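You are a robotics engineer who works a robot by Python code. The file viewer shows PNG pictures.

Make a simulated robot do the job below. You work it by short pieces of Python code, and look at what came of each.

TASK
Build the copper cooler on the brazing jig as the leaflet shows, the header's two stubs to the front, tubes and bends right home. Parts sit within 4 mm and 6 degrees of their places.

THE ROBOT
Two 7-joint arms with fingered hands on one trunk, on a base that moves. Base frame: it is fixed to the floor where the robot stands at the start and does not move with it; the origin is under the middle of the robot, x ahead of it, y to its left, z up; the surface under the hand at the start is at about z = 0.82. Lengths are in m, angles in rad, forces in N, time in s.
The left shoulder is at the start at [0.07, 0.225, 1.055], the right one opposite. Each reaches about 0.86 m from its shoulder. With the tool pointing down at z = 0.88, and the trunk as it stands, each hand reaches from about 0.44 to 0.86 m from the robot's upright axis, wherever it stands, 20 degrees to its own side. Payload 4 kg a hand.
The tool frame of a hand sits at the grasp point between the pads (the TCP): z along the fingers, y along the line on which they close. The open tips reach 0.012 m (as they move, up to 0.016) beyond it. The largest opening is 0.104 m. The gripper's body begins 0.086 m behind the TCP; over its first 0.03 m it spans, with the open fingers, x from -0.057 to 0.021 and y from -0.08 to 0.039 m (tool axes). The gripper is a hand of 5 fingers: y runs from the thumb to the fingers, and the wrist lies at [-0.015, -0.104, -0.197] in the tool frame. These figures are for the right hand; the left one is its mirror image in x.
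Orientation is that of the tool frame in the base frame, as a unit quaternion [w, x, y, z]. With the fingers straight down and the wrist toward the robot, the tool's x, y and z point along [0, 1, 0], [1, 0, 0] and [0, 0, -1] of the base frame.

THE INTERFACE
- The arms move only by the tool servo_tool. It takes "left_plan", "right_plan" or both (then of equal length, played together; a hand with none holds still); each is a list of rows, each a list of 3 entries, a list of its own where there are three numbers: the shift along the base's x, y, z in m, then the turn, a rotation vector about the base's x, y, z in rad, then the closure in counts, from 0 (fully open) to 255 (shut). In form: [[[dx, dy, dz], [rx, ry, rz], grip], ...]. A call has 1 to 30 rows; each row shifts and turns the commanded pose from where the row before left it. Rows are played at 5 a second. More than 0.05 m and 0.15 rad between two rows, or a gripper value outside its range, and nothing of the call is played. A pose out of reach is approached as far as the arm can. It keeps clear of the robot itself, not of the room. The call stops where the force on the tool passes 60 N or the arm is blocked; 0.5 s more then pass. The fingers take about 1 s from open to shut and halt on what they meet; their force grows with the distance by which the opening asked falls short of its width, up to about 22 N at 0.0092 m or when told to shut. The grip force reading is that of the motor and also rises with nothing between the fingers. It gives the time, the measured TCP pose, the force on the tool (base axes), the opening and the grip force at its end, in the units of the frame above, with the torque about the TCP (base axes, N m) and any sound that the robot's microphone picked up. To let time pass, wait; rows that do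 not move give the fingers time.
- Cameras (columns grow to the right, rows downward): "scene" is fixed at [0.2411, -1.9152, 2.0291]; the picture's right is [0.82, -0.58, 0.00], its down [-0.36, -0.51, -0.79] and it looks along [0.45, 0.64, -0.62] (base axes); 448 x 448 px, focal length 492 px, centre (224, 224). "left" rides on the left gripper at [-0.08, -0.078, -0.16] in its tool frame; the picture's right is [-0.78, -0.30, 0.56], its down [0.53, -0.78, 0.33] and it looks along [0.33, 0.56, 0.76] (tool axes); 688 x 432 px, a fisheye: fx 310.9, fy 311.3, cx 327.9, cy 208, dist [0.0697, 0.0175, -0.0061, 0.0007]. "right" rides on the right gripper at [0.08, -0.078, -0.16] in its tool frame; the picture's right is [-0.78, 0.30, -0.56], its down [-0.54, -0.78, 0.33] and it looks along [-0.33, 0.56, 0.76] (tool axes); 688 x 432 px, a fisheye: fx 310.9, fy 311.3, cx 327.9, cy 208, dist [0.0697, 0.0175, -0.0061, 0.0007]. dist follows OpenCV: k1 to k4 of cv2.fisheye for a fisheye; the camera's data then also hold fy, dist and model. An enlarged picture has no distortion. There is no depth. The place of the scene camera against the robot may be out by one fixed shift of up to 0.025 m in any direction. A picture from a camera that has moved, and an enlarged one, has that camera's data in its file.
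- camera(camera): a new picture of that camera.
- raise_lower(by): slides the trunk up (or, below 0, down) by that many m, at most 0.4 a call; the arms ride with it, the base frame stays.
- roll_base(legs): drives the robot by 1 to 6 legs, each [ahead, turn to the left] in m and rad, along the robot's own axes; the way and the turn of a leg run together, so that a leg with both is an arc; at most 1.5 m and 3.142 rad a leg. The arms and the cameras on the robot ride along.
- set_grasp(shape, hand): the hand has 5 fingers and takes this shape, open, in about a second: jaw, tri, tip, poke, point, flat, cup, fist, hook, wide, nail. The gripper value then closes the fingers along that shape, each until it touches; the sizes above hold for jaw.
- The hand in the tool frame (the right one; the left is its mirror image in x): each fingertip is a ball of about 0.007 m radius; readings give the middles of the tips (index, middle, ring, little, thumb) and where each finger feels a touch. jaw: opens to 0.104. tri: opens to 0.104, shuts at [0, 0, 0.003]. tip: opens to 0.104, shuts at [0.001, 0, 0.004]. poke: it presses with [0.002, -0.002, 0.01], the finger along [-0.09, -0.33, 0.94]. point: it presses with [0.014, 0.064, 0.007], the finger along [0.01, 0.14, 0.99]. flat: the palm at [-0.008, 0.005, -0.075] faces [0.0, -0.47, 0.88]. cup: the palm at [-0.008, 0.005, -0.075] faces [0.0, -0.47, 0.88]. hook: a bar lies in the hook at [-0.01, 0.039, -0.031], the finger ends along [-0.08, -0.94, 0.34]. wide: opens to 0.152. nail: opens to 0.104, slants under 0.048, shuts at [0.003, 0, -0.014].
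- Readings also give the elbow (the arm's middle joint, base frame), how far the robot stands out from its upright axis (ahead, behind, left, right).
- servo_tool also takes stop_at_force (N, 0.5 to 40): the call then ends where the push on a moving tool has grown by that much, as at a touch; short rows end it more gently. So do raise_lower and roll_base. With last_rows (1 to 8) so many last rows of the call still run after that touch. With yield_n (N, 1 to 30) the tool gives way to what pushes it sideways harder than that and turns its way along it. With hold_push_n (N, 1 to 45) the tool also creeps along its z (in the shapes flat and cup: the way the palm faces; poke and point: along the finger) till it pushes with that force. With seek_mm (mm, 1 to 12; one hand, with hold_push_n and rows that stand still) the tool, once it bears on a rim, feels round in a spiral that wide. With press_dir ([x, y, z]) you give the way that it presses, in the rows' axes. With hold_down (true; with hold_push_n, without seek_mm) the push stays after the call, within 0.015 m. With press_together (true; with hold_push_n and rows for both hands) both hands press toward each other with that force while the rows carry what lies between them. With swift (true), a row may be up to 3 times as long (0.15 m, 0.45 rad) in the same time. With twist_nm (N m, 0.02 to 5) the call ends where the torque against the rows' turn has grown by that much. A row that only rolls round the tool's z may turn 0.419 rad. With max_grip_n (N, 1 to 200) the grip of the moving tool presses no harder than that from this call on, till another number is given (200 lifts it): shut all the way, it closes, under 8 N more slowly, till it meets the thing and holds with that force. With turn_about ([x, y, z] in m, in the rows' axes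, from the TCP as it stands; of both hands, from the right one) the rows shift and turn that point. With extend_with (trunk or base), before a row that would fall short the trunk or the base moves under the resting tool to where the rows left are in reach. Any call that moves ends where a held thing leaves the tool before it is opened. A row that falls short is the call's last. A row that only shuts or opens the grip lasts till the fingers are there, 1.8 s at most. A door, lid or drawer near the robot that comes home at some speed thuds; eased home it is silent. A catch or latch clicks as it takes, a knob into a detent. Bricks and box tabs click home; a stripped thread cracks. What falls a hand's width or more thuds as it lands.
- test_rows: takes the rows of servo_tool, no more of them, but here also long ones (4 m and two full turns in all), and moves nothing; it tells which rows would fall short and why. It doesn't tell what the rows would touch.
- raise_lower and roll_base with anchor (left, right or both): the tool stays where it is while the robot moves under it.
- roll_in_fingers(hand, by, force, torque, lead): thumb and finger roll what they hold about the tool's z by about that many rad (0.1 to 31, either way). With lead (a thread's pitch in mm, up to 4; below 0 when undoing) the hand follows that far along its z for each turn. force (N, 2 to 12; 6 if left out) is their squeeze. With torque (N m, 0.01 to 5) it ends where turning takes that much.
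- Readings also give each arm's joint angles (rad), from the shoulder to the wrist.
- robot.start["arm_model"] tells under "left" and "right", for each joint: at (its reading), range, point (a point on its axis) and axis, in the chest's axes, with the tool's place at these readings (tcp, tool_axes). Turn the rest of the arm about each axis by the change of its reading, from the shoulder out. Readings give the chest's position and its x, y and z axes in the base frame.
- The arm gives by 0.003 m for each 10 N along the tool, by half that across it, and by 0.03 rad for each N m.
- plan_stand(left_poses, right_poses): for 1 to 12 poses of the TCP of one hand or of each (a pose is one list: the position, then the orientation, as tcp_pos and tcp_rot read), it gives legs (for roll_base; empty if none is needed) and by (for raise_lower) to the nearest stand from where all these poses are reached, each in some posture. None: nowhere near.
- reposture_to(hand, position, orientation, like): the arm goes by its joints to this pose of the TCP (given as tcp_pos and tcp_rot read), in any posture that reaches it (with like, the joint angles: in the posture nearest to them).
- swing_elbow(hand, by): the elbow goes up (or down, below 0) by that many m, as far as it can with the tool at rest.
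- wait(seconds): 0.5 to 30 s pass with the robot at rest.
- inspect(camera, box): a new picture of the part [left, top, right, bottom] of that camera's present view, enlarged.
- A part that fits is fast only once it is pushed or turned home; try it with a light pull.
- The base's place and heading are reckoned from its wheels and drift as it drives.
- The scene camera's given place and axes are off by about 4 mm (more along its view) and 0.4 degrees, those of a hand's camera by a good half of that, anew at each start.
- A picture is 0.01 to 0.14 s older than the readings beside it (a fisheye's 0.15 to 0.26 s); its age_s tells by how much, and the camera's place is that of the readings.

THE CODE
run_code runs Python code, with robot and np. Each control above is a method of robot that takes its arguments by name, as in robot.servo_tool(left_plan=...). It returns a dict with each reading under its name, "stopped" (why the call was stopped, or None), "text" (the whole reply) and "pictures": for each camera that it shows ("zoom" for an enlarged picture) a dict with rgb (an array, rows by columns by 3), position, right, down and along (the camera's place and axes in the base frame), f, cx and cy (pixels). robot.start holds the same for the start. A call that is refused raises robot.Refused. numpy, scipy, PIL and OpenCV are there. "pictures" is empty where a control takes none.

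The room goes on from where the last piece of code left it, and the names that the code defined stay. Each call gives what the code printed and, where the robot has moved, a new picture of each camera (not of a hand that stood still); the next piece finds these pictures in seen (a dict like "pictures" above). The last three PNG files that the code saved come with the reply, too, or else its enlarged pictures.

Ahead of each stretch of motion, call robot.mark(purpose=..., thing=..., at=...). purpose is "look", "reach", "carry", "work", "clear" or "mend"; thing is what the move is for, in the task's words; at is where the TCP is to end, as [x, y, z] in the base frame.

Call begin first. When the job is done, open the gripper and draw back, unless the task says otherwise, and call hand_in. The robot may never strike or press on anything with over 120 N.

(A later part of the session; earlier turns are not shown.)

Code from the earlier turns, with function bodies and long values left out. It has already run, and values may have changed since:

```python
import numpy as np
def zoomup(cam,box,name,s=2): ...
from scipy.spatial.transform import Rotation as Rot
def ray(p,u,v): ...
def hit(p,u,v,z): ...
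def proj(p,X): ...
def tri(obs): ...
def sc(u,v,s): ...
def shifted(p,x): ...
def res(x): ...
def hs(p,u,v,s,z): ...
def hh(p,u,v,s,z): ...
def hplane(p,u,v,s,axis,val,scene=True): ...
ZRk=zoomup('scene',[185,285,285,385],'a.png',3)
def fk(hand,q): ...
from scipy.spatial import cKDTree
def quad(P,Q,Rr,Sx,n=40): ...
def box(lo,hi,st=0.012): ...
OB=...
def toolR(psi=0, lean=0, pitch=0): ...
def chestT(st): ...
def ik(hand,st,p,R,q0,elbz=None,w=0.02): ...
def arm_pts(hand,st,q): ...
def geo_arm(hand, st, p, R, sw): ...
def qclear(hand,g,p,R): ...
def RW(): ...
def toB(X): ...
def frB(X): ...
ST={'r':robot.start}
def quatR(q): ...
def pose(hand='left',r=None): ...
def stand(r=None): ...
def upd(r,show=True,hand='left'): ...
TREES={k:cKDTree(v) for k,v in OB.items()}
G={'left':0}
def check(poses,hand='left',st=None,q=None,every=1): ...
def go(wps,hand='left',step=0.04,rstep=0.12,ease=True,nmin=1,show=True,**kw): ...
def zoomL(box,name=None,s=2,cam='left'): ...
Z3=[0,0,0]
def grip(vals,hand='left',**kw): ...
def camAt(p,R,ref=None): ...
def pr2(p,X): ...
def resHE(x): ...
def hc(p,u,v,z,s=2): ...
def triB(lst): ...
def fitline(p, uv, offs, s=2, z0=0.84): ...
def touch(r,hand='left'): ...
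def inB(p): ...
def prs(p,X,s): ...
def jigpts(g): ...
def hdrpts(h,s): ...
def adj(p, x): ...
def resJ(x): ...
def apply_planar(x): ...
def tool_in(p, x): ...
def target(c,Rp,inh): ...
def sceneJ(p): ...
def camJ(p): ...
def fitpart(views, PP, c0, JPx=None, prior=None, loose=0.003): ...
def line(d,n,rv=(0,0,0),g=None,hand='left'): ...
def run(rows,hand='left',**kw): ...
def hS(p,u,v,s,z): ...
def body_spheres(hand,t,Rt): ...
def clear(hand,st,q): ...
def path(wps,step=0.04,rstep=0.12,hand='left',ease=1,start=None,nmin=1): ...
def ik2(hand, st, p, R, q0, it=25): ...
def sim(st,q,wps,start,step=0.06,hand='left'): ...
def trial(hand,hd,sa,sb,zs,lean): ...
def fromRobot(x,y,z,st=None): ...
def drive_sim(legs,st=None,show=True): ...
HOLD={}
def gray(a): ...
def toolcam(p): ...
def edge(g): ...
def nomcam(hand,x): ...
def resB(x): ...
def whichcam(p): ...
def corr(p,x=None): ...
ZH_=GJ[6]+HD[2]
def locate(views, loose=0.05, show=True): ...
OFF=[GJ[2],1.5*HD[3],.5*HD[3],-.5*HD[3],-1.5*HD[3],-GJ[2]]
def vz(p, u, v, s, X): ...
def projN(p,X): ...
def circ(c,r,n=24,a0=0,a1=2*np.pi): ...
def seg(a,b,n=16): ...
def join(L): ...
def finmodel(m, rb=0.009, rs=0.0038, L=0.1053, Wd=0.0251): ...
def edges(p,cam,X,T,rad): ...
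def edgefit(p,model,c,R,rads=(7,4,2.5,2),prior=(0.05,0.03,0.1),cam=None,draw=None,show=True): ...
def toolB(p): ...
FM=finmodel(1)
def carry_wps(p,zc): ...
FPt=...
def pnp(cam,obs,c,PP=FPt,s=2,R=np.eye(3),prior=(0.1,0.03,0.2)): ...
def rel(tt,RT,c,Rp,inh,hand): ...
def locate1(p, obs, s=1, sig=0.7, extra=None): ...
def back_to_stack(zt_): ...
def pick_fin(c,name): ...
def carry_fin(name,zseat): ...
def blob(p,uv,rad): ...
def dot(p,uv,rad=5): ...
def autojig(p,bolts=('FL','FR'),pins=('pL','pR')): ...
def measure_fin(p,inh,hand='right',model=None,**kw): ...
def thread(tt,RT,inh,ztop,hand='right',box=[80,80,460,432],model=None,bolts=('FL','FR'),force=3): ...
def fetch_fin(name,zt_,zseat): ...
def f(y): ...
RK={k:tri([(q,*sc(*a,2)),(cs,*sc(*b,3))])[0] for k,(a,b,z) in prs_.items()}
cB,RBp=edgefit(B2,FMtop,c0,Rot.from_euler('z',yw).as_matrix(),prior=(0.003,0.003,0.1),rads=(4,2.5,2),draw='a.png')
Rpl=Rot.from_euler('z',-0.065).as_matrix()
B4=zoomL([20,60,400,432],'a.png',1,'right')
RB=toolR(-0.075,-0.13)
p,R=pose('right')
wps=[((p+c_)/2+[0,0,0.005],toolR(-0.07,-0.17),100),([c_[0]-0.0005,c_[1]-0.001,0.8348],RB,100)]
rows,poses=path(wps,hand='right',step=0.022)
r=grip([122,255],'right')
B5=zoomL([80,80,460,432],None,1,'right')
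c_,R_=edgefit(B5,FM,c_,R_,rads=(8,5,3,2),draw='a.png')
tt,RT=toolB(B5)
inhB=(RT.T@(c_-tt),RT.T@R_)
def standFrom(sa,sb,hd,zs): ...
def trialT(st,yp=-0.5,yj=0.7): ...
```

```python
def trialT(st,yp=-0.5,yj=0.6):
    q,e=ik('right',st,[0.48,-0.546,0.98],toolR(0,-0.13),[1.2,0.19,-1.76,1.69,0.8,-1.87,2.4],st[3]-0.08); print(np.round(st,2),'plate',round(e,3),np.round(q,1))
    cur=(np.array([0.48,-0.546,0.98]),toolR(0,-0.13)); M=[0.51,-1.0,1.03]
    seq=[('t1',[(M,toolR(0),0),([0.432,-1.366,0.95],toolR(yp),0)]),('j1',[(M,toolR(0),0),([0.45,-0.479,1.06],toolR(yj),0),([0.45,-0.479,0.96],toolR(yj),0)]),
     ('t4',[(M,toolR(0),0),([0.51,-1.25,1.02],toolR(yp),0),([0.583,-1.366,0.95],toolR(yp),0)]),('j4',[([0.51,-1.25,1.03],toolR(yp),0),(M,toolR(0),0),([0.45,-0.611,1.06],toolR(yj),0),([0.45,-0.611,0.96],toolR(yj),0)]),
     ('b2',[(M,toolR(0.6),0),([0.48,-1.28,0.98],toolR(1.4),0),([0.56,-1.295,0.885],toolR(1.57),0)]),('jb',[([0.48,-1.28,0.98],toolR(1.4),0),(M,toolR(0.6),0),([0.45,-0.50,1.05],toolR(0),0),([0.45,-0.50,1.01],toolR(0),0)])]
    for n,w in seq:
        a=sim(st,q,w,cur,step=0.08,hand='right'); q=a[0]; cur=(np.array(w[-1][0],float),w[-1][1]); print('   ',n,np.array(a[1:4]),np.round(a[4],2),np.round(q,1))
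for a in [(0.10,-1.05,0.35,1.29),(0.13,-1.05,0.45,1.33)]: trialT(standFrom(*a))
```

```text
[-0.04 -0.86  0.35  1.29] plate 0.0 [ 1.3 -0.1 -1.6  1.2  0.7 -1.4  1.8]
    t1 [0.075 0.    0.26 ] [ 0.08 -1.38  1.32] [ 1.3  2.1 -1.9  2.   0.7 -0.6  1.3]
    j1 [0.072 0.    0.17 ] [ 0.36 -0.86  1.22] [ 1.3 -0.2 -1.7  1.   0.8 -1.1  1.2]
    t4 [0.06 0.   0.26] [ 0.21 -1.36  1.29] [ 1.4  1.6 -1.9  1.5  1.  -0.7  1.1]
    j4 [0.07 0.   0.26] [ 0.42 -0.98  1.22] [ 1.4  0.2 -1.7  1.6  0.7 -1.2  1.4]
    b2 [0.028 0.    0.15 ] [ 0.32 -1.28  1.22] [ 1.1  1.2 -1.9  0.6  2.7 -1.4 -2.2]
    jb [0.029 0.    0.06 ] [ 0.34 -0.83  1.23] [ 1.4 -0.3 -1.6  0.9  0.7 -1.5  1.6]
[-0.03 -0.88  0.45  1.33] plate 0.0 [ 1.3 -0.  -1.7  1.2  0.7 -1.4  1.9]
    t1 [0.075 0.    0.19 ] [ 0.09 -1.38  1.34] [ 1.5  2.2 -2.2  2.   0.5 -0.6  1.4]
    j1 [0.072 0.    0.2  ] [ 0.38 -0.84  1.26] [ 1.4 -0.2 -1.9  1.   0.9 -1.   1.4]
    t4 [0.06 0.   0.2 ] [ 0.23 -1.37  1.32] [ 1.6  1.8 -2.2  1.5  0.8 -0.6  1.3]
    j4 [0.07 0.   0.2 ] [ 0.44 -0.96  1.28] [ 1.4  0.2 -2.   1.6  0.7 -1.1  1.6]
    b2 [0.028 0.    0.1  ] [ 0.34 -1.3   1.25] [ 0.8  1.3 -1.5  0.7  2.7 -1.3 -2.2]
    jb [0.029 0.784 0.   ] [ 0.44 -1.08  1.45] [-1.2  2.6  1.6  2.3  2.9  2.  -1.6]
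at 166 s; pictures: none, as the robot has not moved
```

```python
robot.mark(purpose='carry',thing='blue top plate',at=list(frB([0.45,-0.545,0.926])))
wps=[([0.941,-1.697,0.853],RB,255),([0.932,-1.735,0.92],RB,255),([0.895,-1.745,0.995],RB,255)]
rows,poses=path(wps,hand='right',step=0.022,ease=3); check(poses,'right',every=2)
r=go(wps,'right',step=0.022,ease=3); print(touch(r,'right'))
B6=zoomL([80,80,460,432],None,1,'right'); tt,RT=toolB(B6)
c_,R_=edgefit(B6,FM,tt+RT@inhB[0],RT@inhB[1],rads=(8,5,3,2),draw='a.png'); print(RT.T@(c_-tt))
```

```text
0 [ 0.942 -1.688  0.839] e0.000 elb [ 0.64 -1.87  1.22] [ 1.2  1.2 -2.   0.8  1.3 -0.5  1.5] {'chart': 0.017, 'valves': 0.04, 'wall': 0.027}
2 [ 0.94  -1.702  0.86 ] e0.000 elb [ 0.64 -1.9   1.24] [ 1.2  1.3 -2.   0.9  1.2 -0.5  1.6] {'chart': 0.024, 'valves': 0.049, 'wall': 0.029}
4 [ 0.936 -1.725  0.895] e0.000 elb [ 0.64 -1.94  1.26] [ 1.3  1.4 -2.   1.1  1.1 -0.6  1.5] {'chart': 0.043, 'wall': 0.033}
6 [ 0.929 -1.737  0.931] e0.000 elb [ 0.64 -1.97  1.27] [ 1.4  1.5 -2.   1.2  1.  -0.7  1.5] {'chart': 0.056, 'wall': 0.04}
8 [ 0.912 -1.743  0.967] e0.000 elb [ 0.63 -2.01  1.28] [ 1.5  1.6 -1.9  1.4  1.  -0.9  1.5] {'wall': 0.057}
10 [ 0.898 -1.745  0.99 ] e0.000 elb [ 0.62 -2.02  1.28] [ 1.5  1.7 -1.9  1.5  1.  -1.   1.5] {}
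11 [ 0.895 -1.745  0.995] e0.000 elb [ 0.62 -2.03  1.28] [ 1.6  1.7 -1.8  1.5  1.  -1.   1.5] {}
t 169.3 stop: None | tcp [ 0.896  -1.7449  0.9938] F [-0.5, 0.3, -1.2] T [-0.01, -0.01, -0.03] open 0.0428 grip 22.2
   stand [ 0.079 -1.908  1.264  1.282] elbow [ 0.62   -2.0254  1.282 ] q [1.459, 1.695, -1.772, 1.478, 0.953, -0.951, 1.47] {'wall': 0.072}
    ["right joints allow a turn about the tool's z of: [1.571, -0.698]"]
   err [ 0.9526  0.1389 -1.2   ] mm [-0.0003 -0.0058 -0.0003]
['right_touch: [[0.0072, 0.0258, 0.0038], [-0.0098, 0.0263, 0.0031], -, -, [0.0004, -0.0241, 0.0023]]']
  fit c [ 0.8973 -1.7432  0.9948] rot [-0.0302 -0.0154 -0.072 ] n 124 / 126 med 0.29 in 0.81
[ 0.0019  0.0013 -0.0007]
at 169 s; pictures: scene, right, a.png
```

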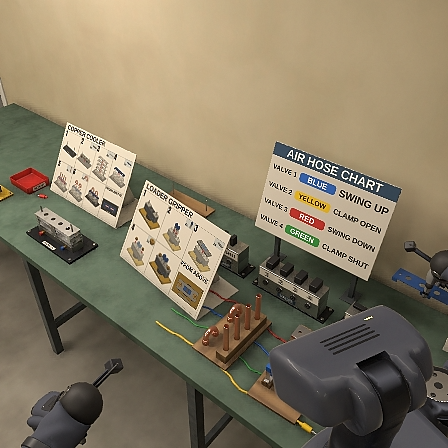

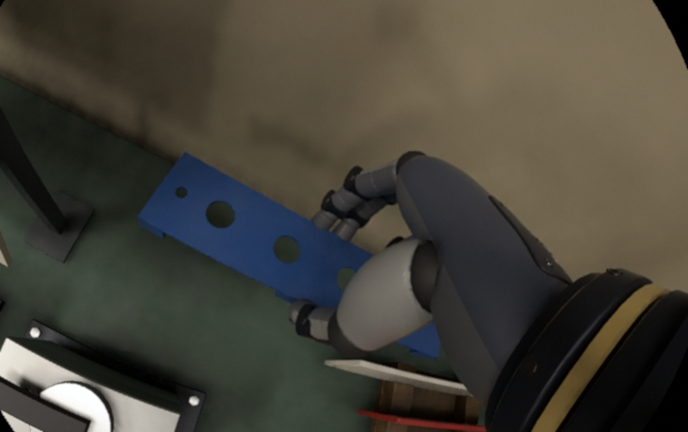

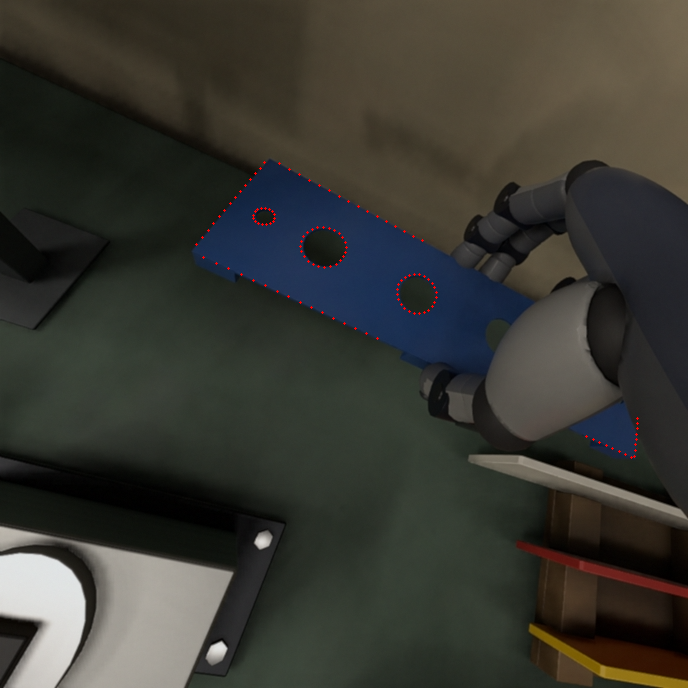

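```python
inhB=(RT.T@(c_-tt),RT.T@R_)
hd=stand()[2]; RL=toolR(0,-0.10)
def yawed(psi,R): return Rot.from_euler('z',psi).as_matrix()@R
wr=[([0.78,-1.73,1.025],yawed(0.0,RL),255),([0.53,-1.54,1.035],yawed(0.4,RL),255),(fromRobot(0.62,0.04,1.02),yawed(hd-0.37,RL),255)]
rowsR,poses=path(wr,hand='right',step=0.034,ease=3); check(poses,'right',every=5)
wl=[(fromRobot(0.44,0.485,1.08),toolR(hd-1.25),80)]
rowsL,posesL=path(wl,hand='left',ease=3,nmin=len(rowsR)); check(posesL,'left',every=14); print(len(rowsR),len(rowsL))
t_=robot.test_rows(left_plan=rowsL,right_plan=rowsR)['text']; print(t_[:200])
if t_.startswith('every'):
    r=upd(robot.servo_tool(left_plan=rowsL,right_plan=rowsR),True,'right')
    HOLD['right']=True
    OB['jig']=box([0.425,-0.65,0.83],[0.475,-0.44,0.947]); TREES['jig']=cKDTree(OB['jig'])
    legs=[[0,0.44],[1.055,-0.04],[0,-1.294]]; drive_sim(legs)
```

```text
0 [ 0.888 -1.745  0.996] e0.000 elb [ 0.62 -2.03  1.28] [ 1.5  1.7 -1.8  1.5  0.9 -1.   1.5] {}
5 [ 0.757 -1.723  1.027] e0.000 elb [ 0.61 -2.06  1.28] [ 1.5  1.8 -1.7  2.   0.8 -1.3  1.7] {}
10 [ 0.626 -1.628  1.033] e0.000 elb [ 0.64 -1.97  1.28] [ 1.5  1.5 -1.7  2.2  0.8 -1.5  1.9] {}
15 [ 0.499 -1.516  1.035] e0.000 elb [ 0.63 -1.82  1.27] [ 1.5  1.  -1.7  2.2  0.8 -1.6  2. ] {}
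20 [ 0.369 -1.416  1.031] e0.000 elb [ 0.56 -1.69  1.26] [ 1.5  0.6 -1.7  1.9  0.8 -1.6  2. ] {}
25 [ 0.247 -1.32   1.022] e0.000 elb [ 0.45 -1.61  1.25] [ 1.5  0.2 -1.7  1.5  0.8 -1.5  1.8] {}
27 [ 0.228 -1.304  1.02 ] e0.000 elb [ 0.43 -1.6   1.25] [ 1.5  0.1 -1.7  1.4  0.8 -1.4  1.7] {}
0 [-0.059 -1.344  1.075] e0.000 elb [-0.35 -1.55  1.25] [ 1.3  1.2 -1.3  2.2  0.9 -1.6  1.4] {}
14 [-0.161 -1.343  1.078] e0.000 elb [-0.43 -1.66  1.28] [ 1.3  1.6 -1.3  2.   1.6 -0.9 -0.1] {}
27 [-0.251 -1.342  1.08 ] e0.000 elb [-0.41 -1.63  1.28] [ 1.3  1.5 -1.3  1.4  2.2 -1.4 -1.4] {}
28 28
every row is in reach
left fingertips at the last pose, as now bent (base frame): [[0.164, -1.388, 1.076], [0.159, -1.37, 1.076], [0.106, -1.368, 1.136], [0.103, -1.358, 1.142], [0.077, -1.402, 1.077]
t 175.3 stop: None | tcp [ 0.2261 -1.3036  1.02  ] F [0.5, 1.1, -1.4] T [-0.02, -0.02, -0.02] open 0.0418 grip 22.1
   stand [ 0.079 -1.908  1.264  1.283] elbow [ 0.4301 -1.5984  1.2614] q [1.515, 0.115, -1.703, 1.382, 0.888, -1.424, 1.78] {}
    ["left joints allow a turn about the tool's z of: [1.92, -3.84]", "right joints allow a turn about the tool's z of: [1.047, -2.443]"]
[ 0.079 -1.908  1.704  1.283]
[-0.04  -0.859  1.664  1.283]
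[-0.04  -0.859  0.37   1.283]
leg dist 0.378 amax 0.079 {('right', 'jig'): 0.052}
at 175 s; pictures: scene, right, left
```

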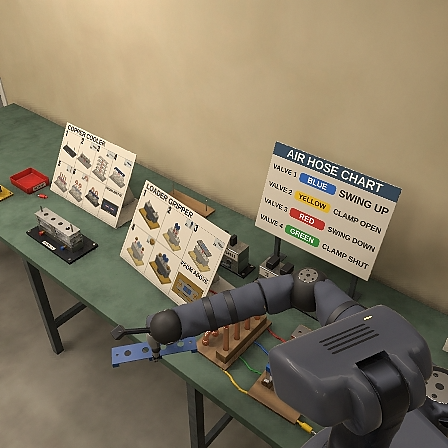

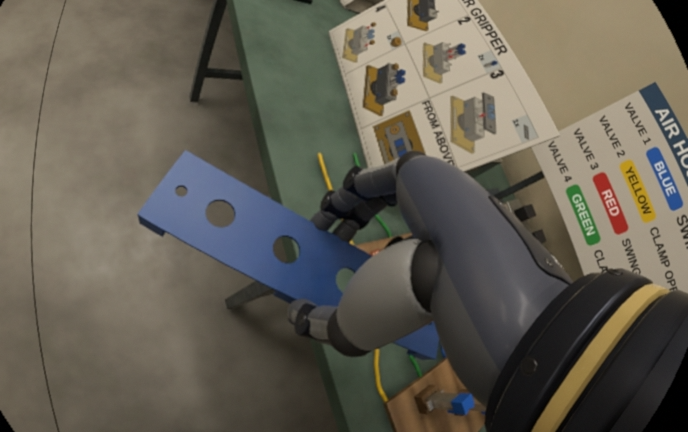

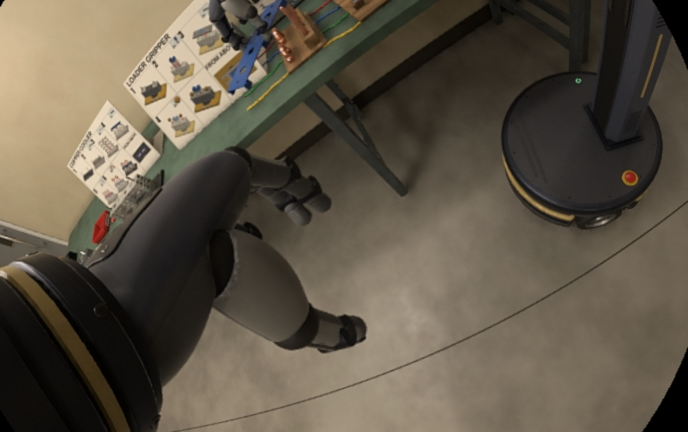

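```python
r=upd(robot.roll_base(legs=legs),True,'right')
P8=zoomL([20,60,440,432],'a.png',1,'right')
```

```text
t 185.5 stop: None | tcp [ 0.4801 -0.5257  1.0202] F [-0.5, -0.4, -0.7] T [0.03, 0.03, 0.0] open 0.0412 grip 21.6
   stand [-0.064 -0.824  0.439  1.284] elbow [ 0.3996 -0.8724  1.2645] q [1.511, 0.117, -1.702, 1.382, 0.887, -1.426, 1.78] {}
at 185 s; pictures: scene, right, left, a.png
```

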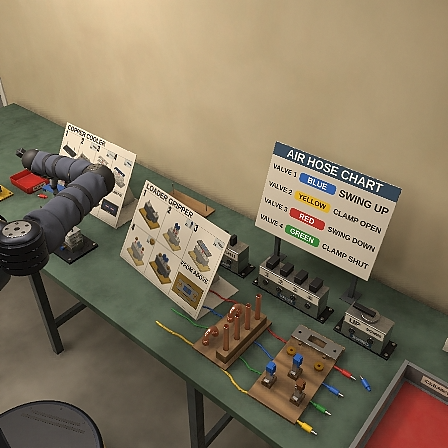

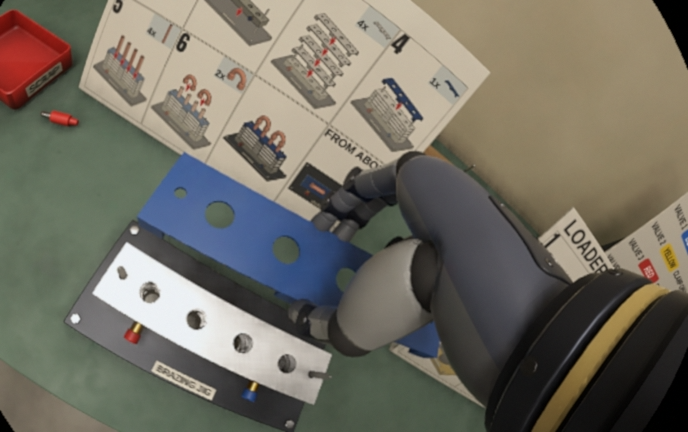

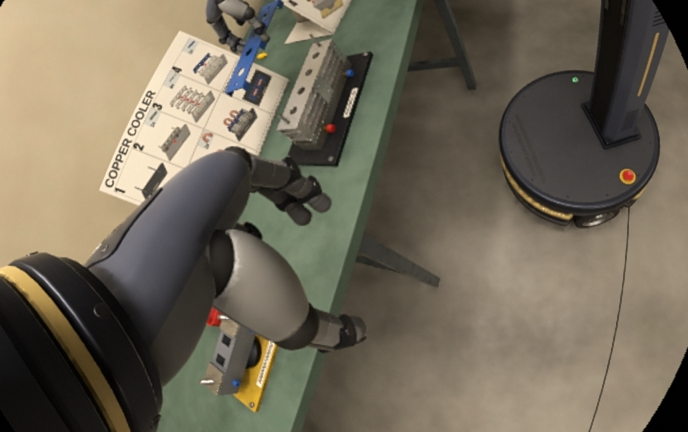

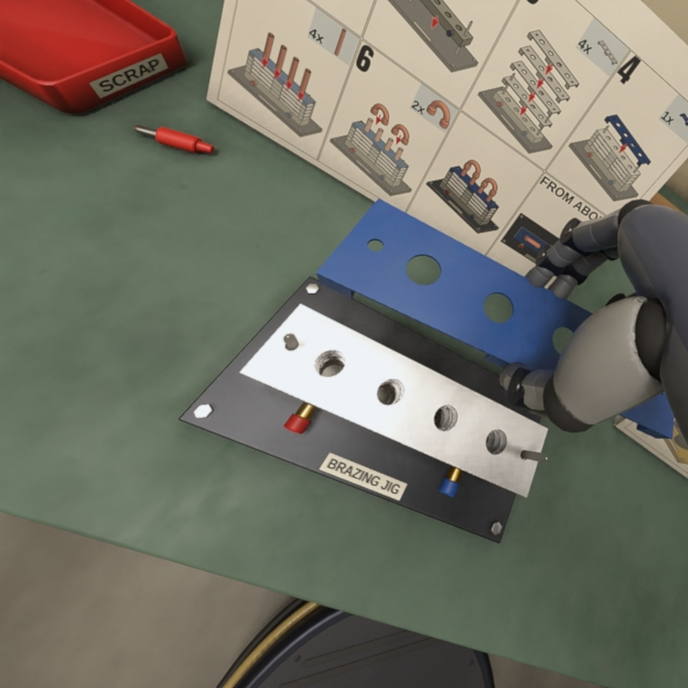

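```python
x=locate([(P8,1,dict(FL=(203.5,411),FR=(496.5,528),BL=(312.5,288.5),pR=(546,457.5)))],show=False)
apply_planar([x[0],x[1],0,0,0,x[2]]); print(x[:3],np.round(stand(),3))
P9=zoomL([40,100,450,432],None,1,'right')
xi=autojig(P9,bolts=('FL','FR','BL')); apply_planar(xi)
tt,RT,c,Rf,inh=measure_fin(P9,inhB,bolts=('FL','FR','BL')); print(inh[0])
st=stand(); print(np.round(st,3))
q=np.array([1.1,1.2,-1.9,0.6,2.7,-1.4,-2.2])
for p,R in (([0.56,-1.295,0.885],toolR(1.57)),([0.583,-1.366,0.95],toolR(-0.5))):
    print(np.linalg.norm(np.array(p)+R@[-0.015,-0.104,-0.197]-(chestT(st)[1]+chestT(st)[0]@[0.07,-0.225,0])))
```

```text
[ 0.0194 -0.0389 -0.0227] [-0.051 -0.851  0.416  1.284]
   {'FL': array([151.1, 385.9]), 'FR': array([466.8, 511.5]), 'BL': array([268.7, 254.4]), 'pL': array([242.8, 306. ]), 'pR': array([520.3, 436.3])}
  cam corr [-0.0004 -0.0002  0.0005 -0.0004 -0.0024 -0.0002] [ 0.2 -0.1  0.3 -0.4  0.  -0.4 -0.4  0.1 -0.   0.6]
   {'FL': array([151.1, 385.9]), 'FR': array([466.8, 511.5]), 'BL': array([268.8, 254.4]), 'pL': array([242.8, 306. ]), 'pR': array([520.3, 436.3])}
  cam corr [-0.     -0.      0.0005 -0.0004 -0.0024  0.    ] [ 0.3 -0.1  0.3 -0.4 -0.  -0.4 -0.3  0.1 -0.   0.6]
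  fit c [ 0.4994 -0.564   1.0208] rot [-0.051   0.0147  0.0426] n 125 / 126 med 0.25 in 0.98
[ 0.0015 -0.0005  0.0003]
[-0.052 -0.851  0.416  1.284]
0.6328446521914745
0.5045750243711881
at 185 s; pictures: 200_zoom.png
```

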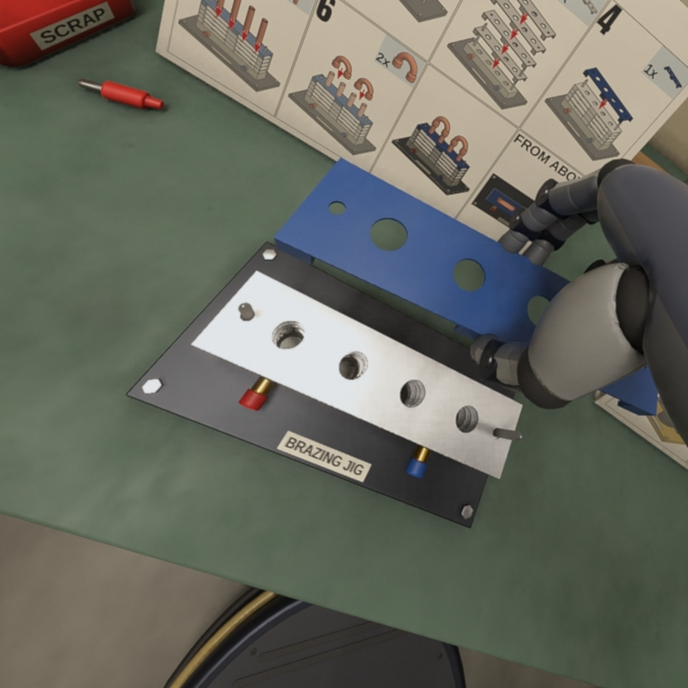

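```python
r,inh=thread(tt,RT,inh,ZH_+0.0705)
LS=zoomL([215,0,395,180],'a.png',1,'left')
```

```text
{'FL': array([133. , 362.4]), 'FR': array([518.2, 515.4])}
  cam corr [ 0.0016  0.0006 -0.0004  0.0003 -0.0002  0.0008] [ 0.1  0.1 -0.1 -0.1]
  fit c [ 0.4506 -0.5462  0.9546] rot [-0.0071 -0.0018  0.0012] n 121 / 126 med 0.37 in 0.92
  off L [ -0.4598   1.1628 -13.5236] R [-0.6828  1.158  -8.2718]
t 189.3 stop: stopped in row 7 (right hand): the force on the tool changed by as much as was asked; the commanded pose now lies on the row's line, as far along as the tool got | tcp [ 0.4486 -0.5455  0.9351] F [1.2, -1.2, -2.2] T [-0.01, -0.02, 0.0] open 0.0412 grip 22.1
   stand [-0.052 -0.851  0.416  1.282] elbow [ 0.3926 -0.8867  1.2088] q [1.356, 0.026, -1.784, 1.374, 0.716, -1.401, 2.011] {'jig': 0.022}
    ["right joints allow a turn about the tool's z of: [1.047, -1.571]", "stopped in row 7 (right hand): the force on the tool changed by as much as was asked; the commanded pose now lies on the row's line, as far along as the tool got"]
  went down 0.017564215918515202 wanted 0.028374132306498878
at 189 s; pictures: scene, right, a.png
```

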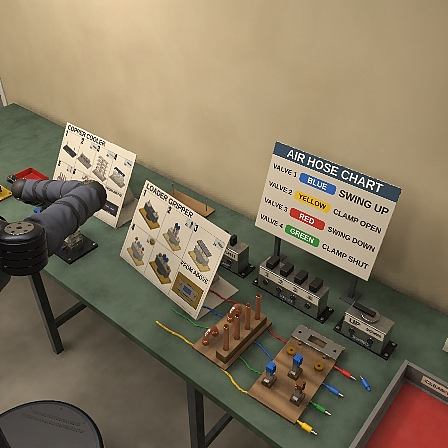

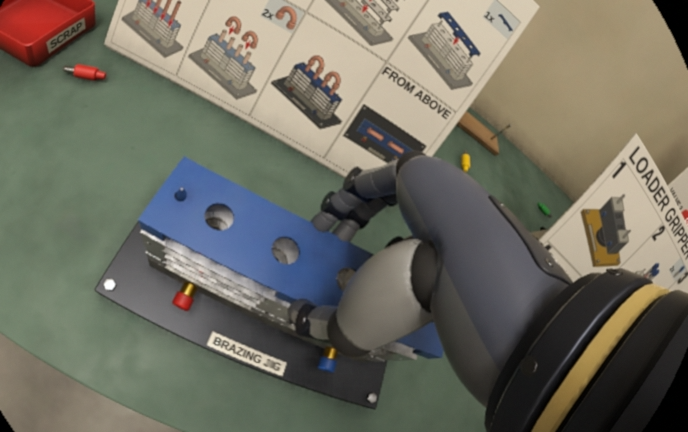

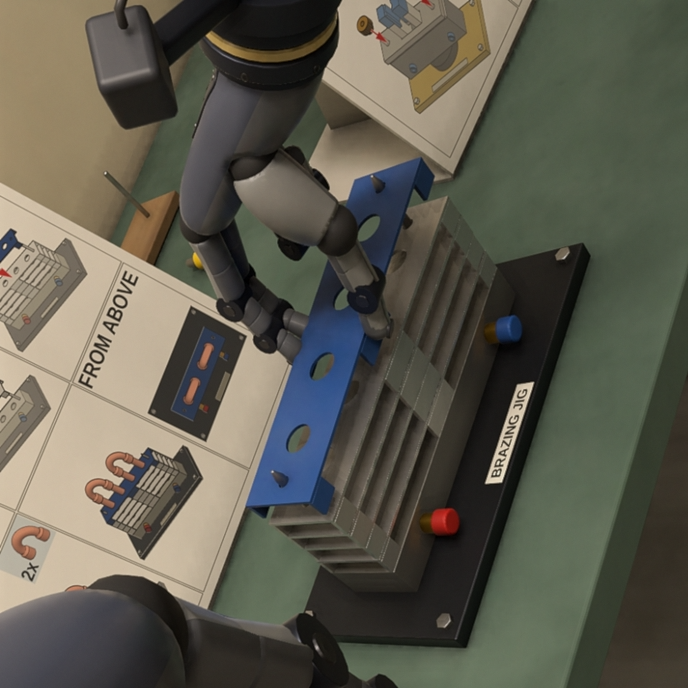

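```python
P10=zoomL([80,80,460,432],None,1,'right')
tt,RT,c,Rf,inh2=measure_fin(P10,inh,pins=()); print(inh2[0],'holes',c+Rf@FPt['hl'],c+Rf@FPt['hr'])
a=zoomL([290,30,340,80],'a.png',1,'left'); b=zoomL([265,100,315,150],'b.png',1,'left')
print(ST['r']['right_fingertips'],touch(ST['r'],'right'))
```

```text
{'FL': array([132. , 357.4]), 'FR': array([538.8, 519.8])}
  cam corr [ 0.0017 -0.0006 -0.0012  0.0004 -0.0002  0.0019] [ 0.1  0.2 -0.3 -0.1]
  fit c [ 0.4503 -0.5448  0.9351] rot [-0.0335  0.0019 -0.0004] n 120 / 126 med 0.38 in 0.95
[ 0.0015  0.     -0.001 ] holes [ 0.4504 -0.4525  0.932 ] [ 0.4503 -0.637   0.9382]
[[0.0079, 0.0304, 0.0042], [-0.0095, 0.0304, 0.0036], [-0.0247, -0.004, -0.0661], [-0.0364, -0.0052, -0.0711], [-0.0002, -0.0274, 0.0034]] ['right_touch: [[0.0079, 0.0259, 0.0041], [-0.0086, 0.0261, 0.0032], -, -, [0.0007, -0.0241, 0.0028]]']
at 189 s; pictures: a.png, b.png
```

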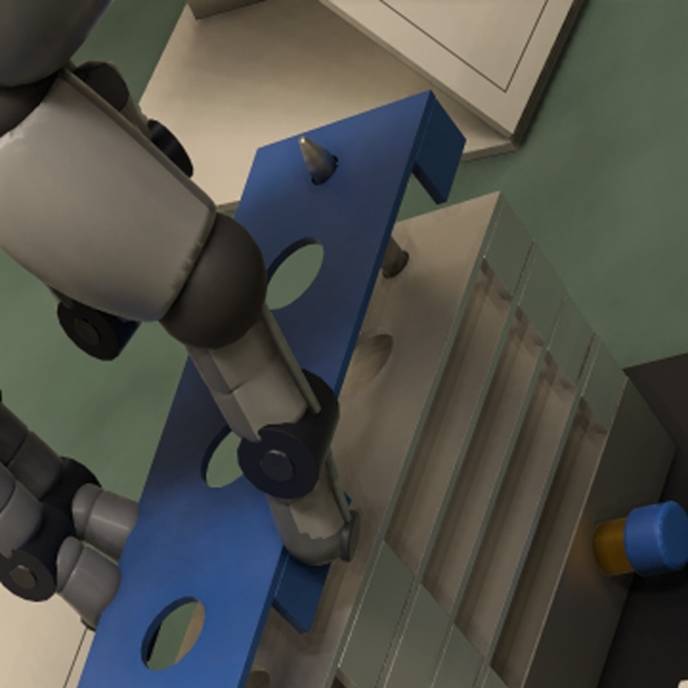

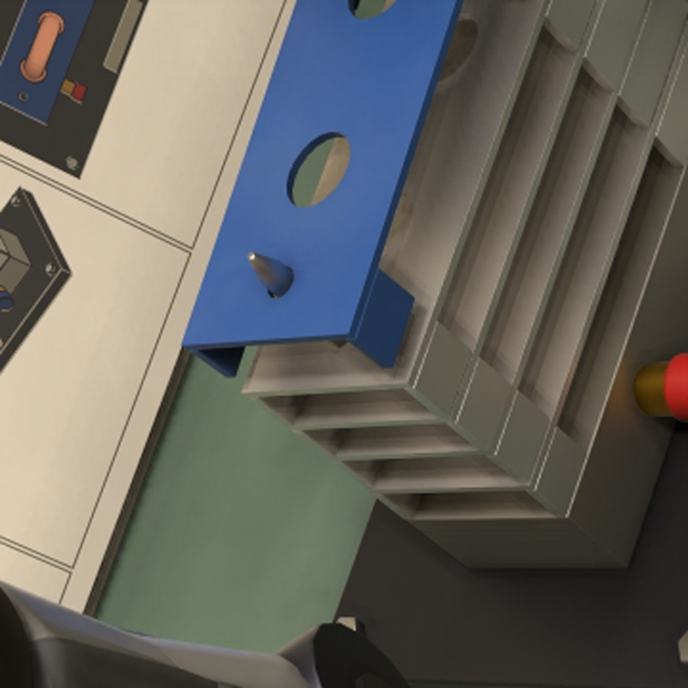

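```python
robot.mark(purpose='work',thing='blue top plate',at=list(frB([0.449,-0.545,0.926])))
rows=line([0.0003,-0.0004,-0.003],2,(0.03,0,0),hand='right')+line([0,0,-0.008],4,hand='right')
r=run(rows,'right',stop_at_force=6)
P10=zoomL([80,80,460,432],None,1,'right')
tt,RT,c,Rf,inh2=measure_fin(P10,inh2,pins=()); print('holes',c+Rf@FPt['hl'],c+Rf@FPt['hr'])
LS=zoomL([255,20,375,160],'a.png',1,'left')
```

```text
t 190.8 stop: None | tcp [ 0.4491 -0.5465  0.9263] F [0.8, -1.0, 2.1] T [0.02, -0.02, 0.05] open 0.0412 grip 22.7
   stand [-0.052 -0.851  0.416  1.282] elbow [ 0.3934 -0.8884  1.201 ] q [1.333, 0.038, -1.787, 1.375, 0.684, -1.372, 2.032] {'jig': 0.012}
    ["right joints allow a turn about the tool's z of: [1.047, -1.571]"]
   {'FL': array([134.7, 357.3]), 'FR': array([553.4, 523.7])}
  cam corr [-0.0005 -0.0005  0.     -0.0001  0.0001  0.    ] [-0.  0.  0.  0.]
  fit c [ 0.4505 -0.5444  0.9265] rot [ 0.0003  0.0052 -0.0066] n 120 / 126 med 0.28 in 0.88
holes [ 0.4511 -0.4521  0.9265] [ 0.4498 -0.6367  0.9265]
at 191 s; pictures: scene, right, a.png
```

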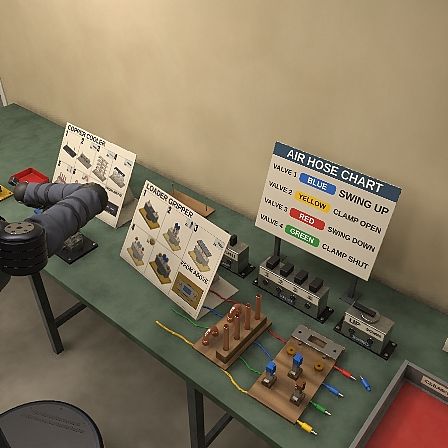

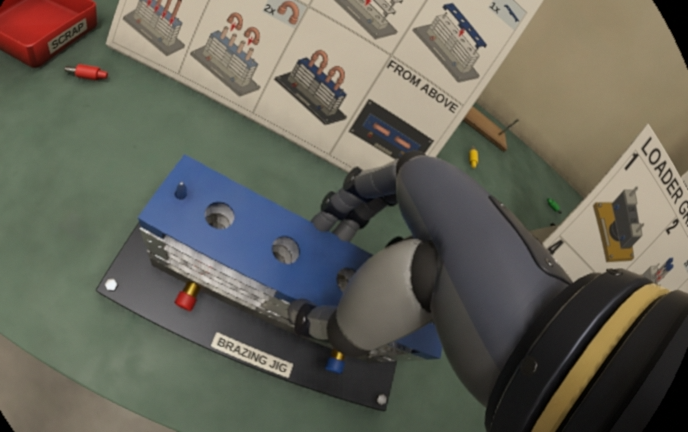

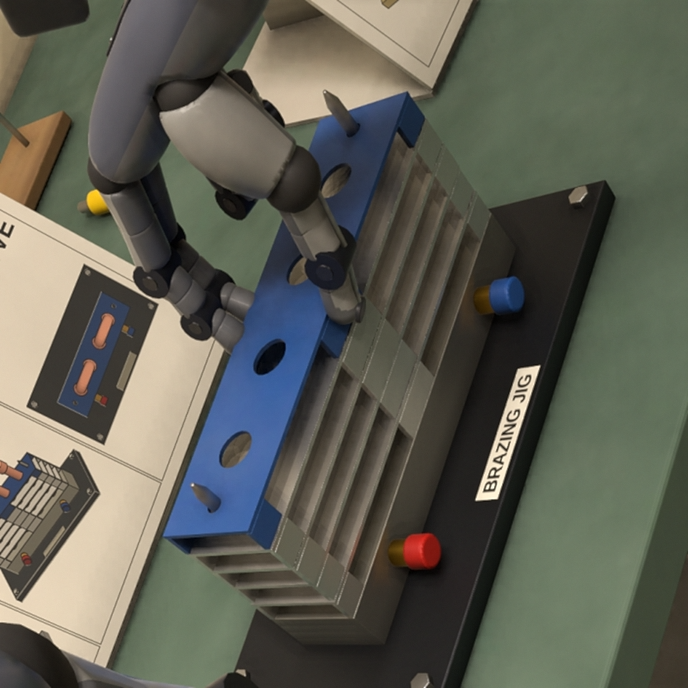

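```python
HOLD['right']=False
TREES.pop('jig',None)
robot.mark(purpose='clear',thing='blue top plate',at=list(frB([0.45,-0.546,0.985])))
upd(robot.servo_tool(right_plan=[[Z3,Z3,100]]),False,'right'); G['right']=100
p,R=pose('right'); YP=-0.45; RP=toolR(YP); TB=[RK['t%d'%i].copy() for i in (1,2,3,4)]
robot.mark(purpose='reach',thing='first tube',at=list(frB(TB[0]-[0,0,0.012])))
wps=[(p+[0.002,0,0.045],R,100),([0.48,-0.65,1.01],toolR(0),120),([0.51,-1.0,1.02],toolR(-0.15),150),([0.452,-1.30,1.012],RP,155),([TB[0][0],TB[0][1],0.99],RP,155)]
rows,poses=path(wps,hand='right',step=0.046); check(poses,'right',every=4); t_=robot.test_rows(right_plan=rows)['text']; print(t_[:100])
if t_.startswith('every'):
    r=go(wps,'right',step=0.046)
    T1=zoomL([130,130,430,430],'a.png',2,'right')
```

```text
0 [ 0.449 -0.546  0.946] e0.000 elb [ 0.4  -0.89  1.21] [ 1.4  0.  -1.8  1.4  0.7 -1.4  2. ] {}
4 [ 0.482 -0.663  1.011] e0.000 elb [ 0.43 -0.98  1.26] [ 1.5  0.3 -1.7  1.7  0.9 -1.6  1.9] {}
8 [ 0.5   -0.815  1.017] e0.000 elb [ 0.42 -1.13  1.28] [ 1.6  0.8 -1.8  2.1  0.8 -1.5  1.8] {}
12 [ 0.51  -0.972  1.02 ] e0.000 elb [ 0.33 -1.27  1.28] [ 1.6  1.3 -1.8  2.2  0.8 -1.4  1.7] {}
16 [ 0.496 -1.126  1.019] e0.000 elb [ 0.2  -1.35  1.28] [ 1.6  1.8 -1.8  2.3  0.8 -1.2  1.4] {}
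20 [ 0.458 -1.277  1.013] e0.000 elb [ 0.08 -1.36  1.28] [ 1.6  2.1 -1.8  2.1  0.8 -1.   1.1] {}
23 [ 0.432 -1.366  0.99 ] e0.000 elb [ 0.04 -1.35  1.28] [ 1.5  2.2 -1.9  1.9  1.  -0.8  0.9] {}
every row is in reach
right fingertips at the last pose, as now bent (base frame): [[0.815, -1.208, 
t 197.6 stop: None | tcp [ 0.4315 -1.3662  0.9904] F [0.8, 0.3, 0.1] T [0.0, 0.02, 0.0] open 0.0412 grip 0.0
   stand [-0.052 -0.851  0.416  1.279] elbow [ 0.0378 -1.3515  1.2857] q [1.503, 2.243, -1.848, 1.939, 0.993, -0.742, 0.855] {}
    ["right joints allow a turn about the tool's z of: [2.443, -0.349]"]
   err [-0.4286 -0.1479  0.4   ] mm [ 0.0043 -0.0046 -0.0008]
at 198 s; pictures: scene, right, a.png
```

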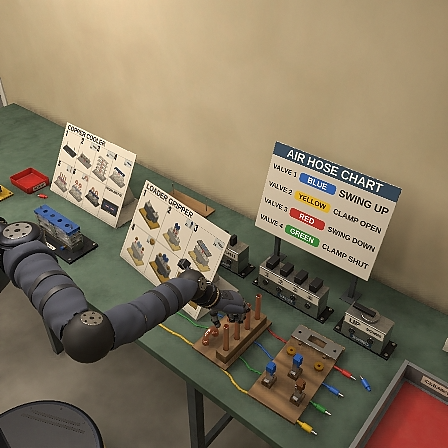

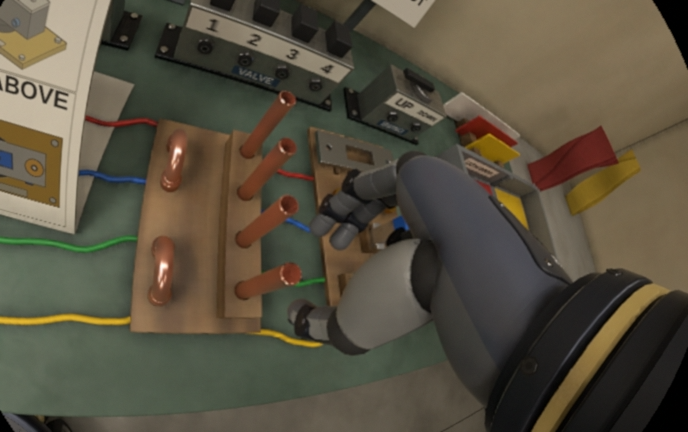

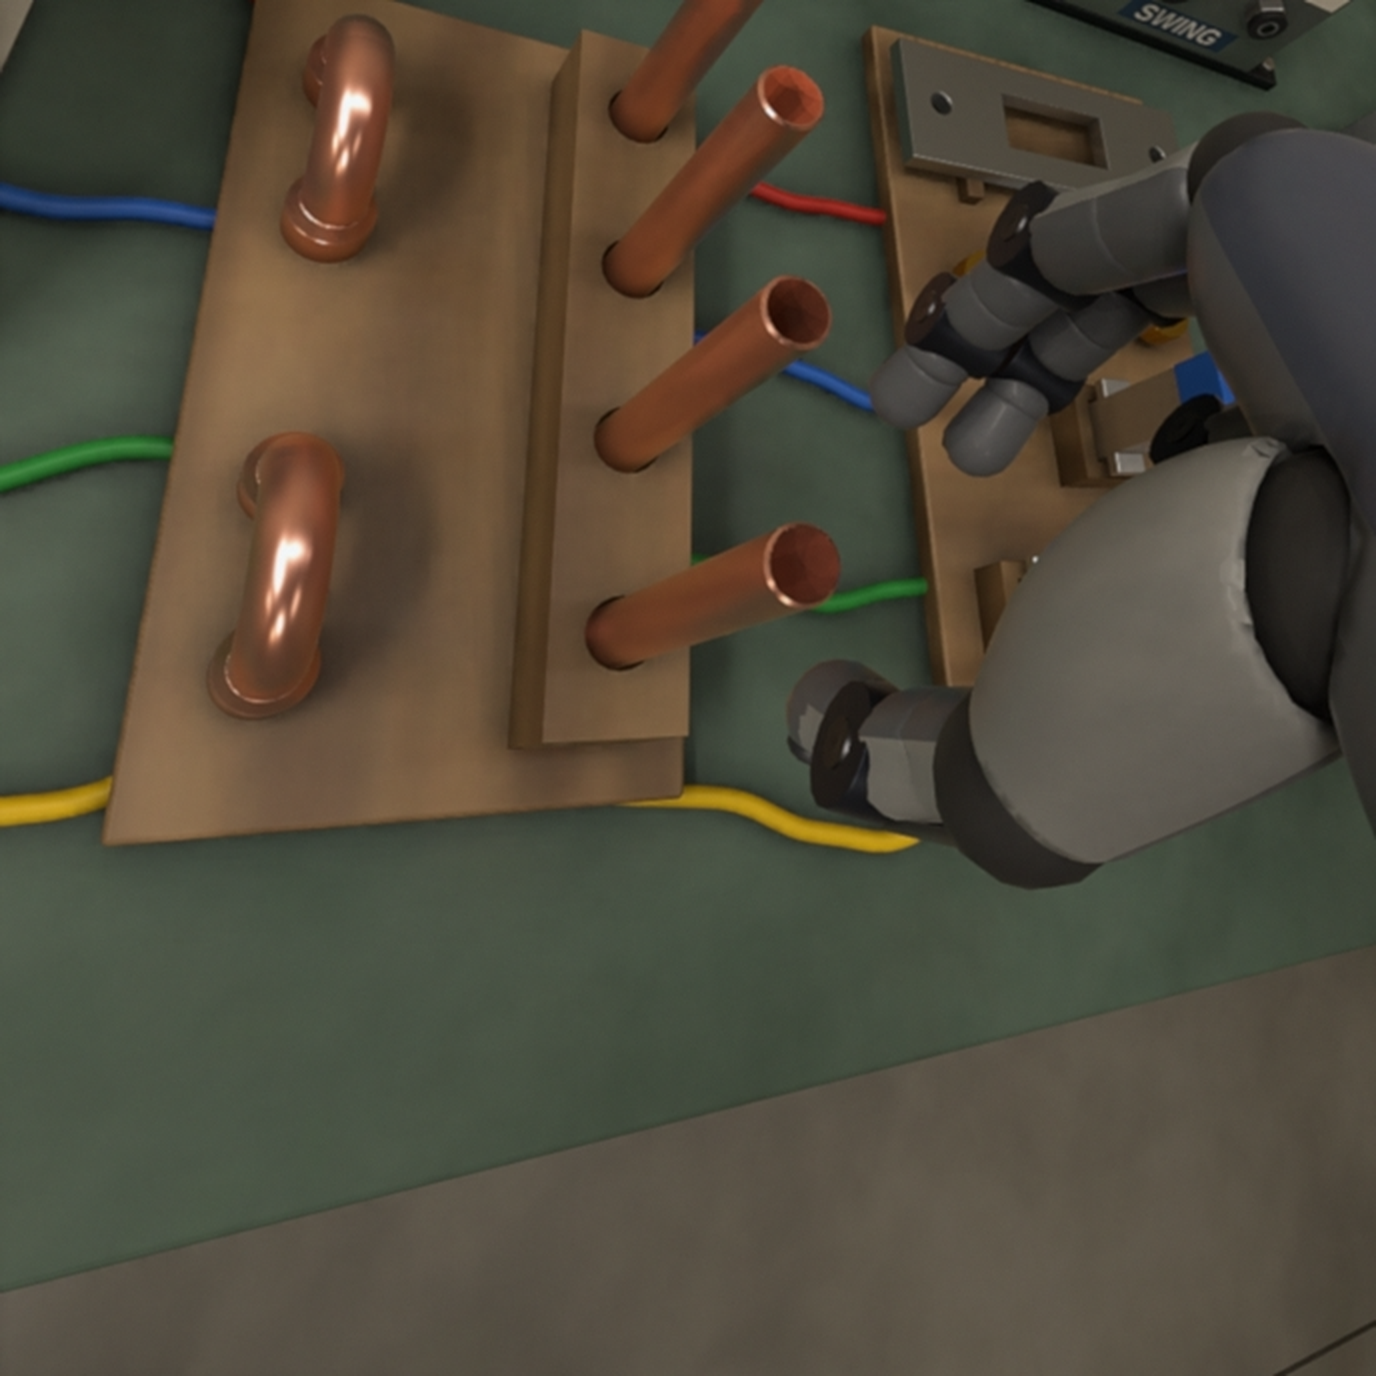

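```python
cT=camJ(T1)
for z in (0.964,): print([hit(cT,*sc(u,v,2),z) for u,v in [(803,565),(796,313),(790,99)]])
print('block',hit(cT,*sc(542,744,2),0.865),hit(cT,*sc(689,735,2),0.865),RK['k2'],RK['k1'],'board',hit(cT,*sc(105,843,2),0.831),RK['r1'])
rimM=join([circ([0,0,0],0.0078,32)])
for i in range(2):
    c0=hit(cT,*sc(*[(803,565),(796,313)][i],2),0.964)
    for rr in (0.0075,0.008):
        edgefit(T1,circ([0,0,0],rr,32),c0,np.eye(3),prior=(0.001,0.001,0.001),rads=(2.5,2))
cs=sceneJ(ZRk)
print('dia',np.linalg.norm(hit(cs,*sc(518,553,3),0.964)-hit(cs,*sc(594,553,3),0.964)))
SB=zoomup('scene',[25,195,95,265],'a.png',2)
```

```text
[array([ 0.4338, -1.3601,  0.964 ]), array([ 0.4836, -1.3604,  0.964 ]), array([ 0.5332, -1.3607,  0.964 ])]
block [ 0.4086 -1.342   0.865 ] [ 0.4086 -1.3782  0.865 ] [ 0.4073 -1.3482  0.8655] [ 0.4082 -1.3832  0.8643] board [ 0.3953 -1.2606  0.831 ] [ 0.395  -1.2647  0.831 ]
  fit c [ 0.4352 -1.3638  0.9578] rot [-0.  0. -0.] n 32 / 32 med 0.12 in 1.0
  fit c [ 0.4345 -1.3622  0.9598] rot [-0. -0.  0.] n 32 / 32 med 0.23 in 0.88
  fit c [ 0.4928 -1.3708  0.9449] rot [ 0. -0.  0.] n 32 / 32 med 0.11 in 1.0
  fit c [ 0.4887 -1.3666  0.952 ] rot [-0. -0.  0.] n 29 / 32 med 0.24 in 0.86
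dia 0.015654224950107536
at 198 s; pictures: a.png
```

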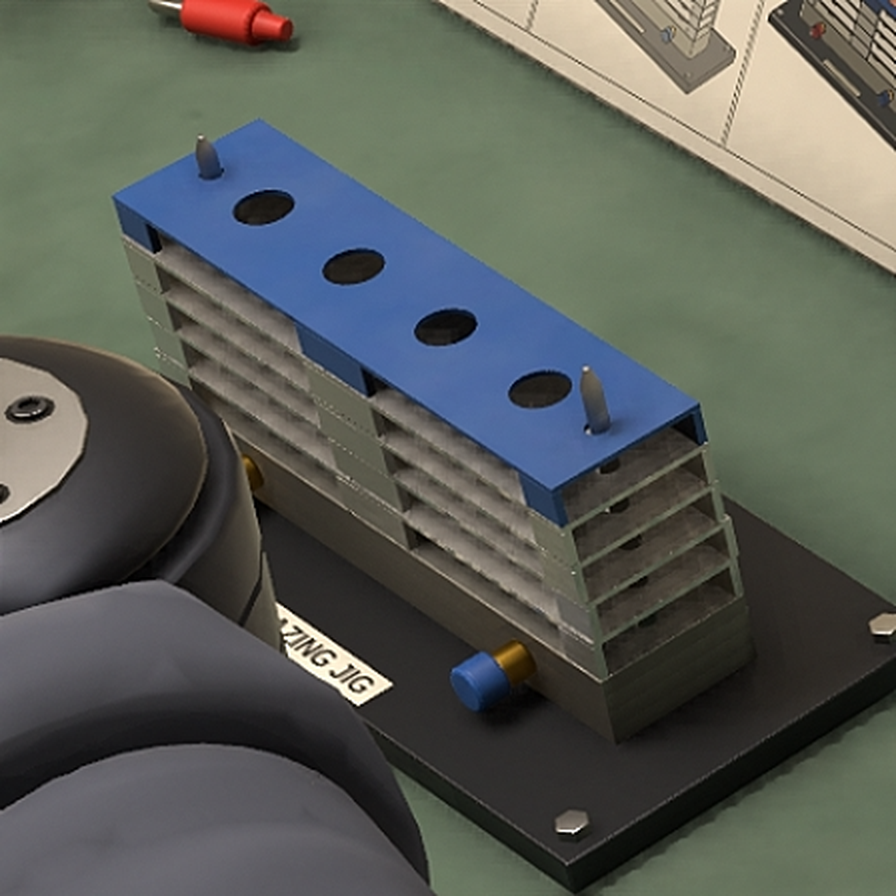

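```python
def pick_tube(tp,name):
    f=np.array([np.cos(YP),np.sin(YP),0]); g=np.array([tp[0],tp[1],0.950])-0.002*f
    robot.mark(purpose='reach',thing=name,at=list(frB(g)))
    r=go([(g+[0,0,0.022],RP,160),(g,RP,165)],'right',step=0.016,ease=1)
    r=grip([200,255],'right'); print(touch(r,'right')); return r
r=pick_tube([0.434,-1.3608],'first tube')
T2=zoomL([190,190,390,390],'a.png',1,'right')
```

```text
t 198.8 stop: None | tcp [ 0.4327 -1.3618  0.95  ] F [-0.2, -0.2, 0.2] T [-0.01, 0.0, 0.03] open 0.0379 grip 0.2
   stand [-0.052 -0.851  0.416  1.282] elbow [ 0.0482 -1.3509  1.2688] q [1.573, 2.206, -2.004, 1.911, 0.852, -0.695, 0.956] {}
    ["right joints allow a turn about the tool's z of: [2.443, -0.349]"]
   err [ 0.497  -1.8225  0.    ] mm [-0.0026  0.001  -0.0008]
t 201.1 stop: None | tcp [ 0.4329 -1.3619  0.9499] F [0.5, 0.0, -0.1] T [-0.02, -0.04, 0.0] open 0.0073 grip 21.9
   stand [-0.052 -0.851  0.416  1.282] elbow [ 0.0482 -1.3509  1.2688] q [1.573, 2.206, -2.004, 1.911, 0.85, -0.695, 0.956] {}
    ["right joints allow a turn about the tool's z of: [2.443, -0.349]"]
[[0.009, 0.0091, 0.0041], [-0.0103, 0.0083, 0.0024], [-0.0246, -0.0068, -0.0596], [-0.0359, -0.0078, -0.0659], [0.0001, -0.0103, 0.0015]]
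['right_touch: [[0.0051, 0.0075, 0.0041], [-0.0068, 0.006, 0.007], -, -, [-0.0005, -0.0061, 0.0016]]']
at 201 s; pictures: scene, right, a.png
```

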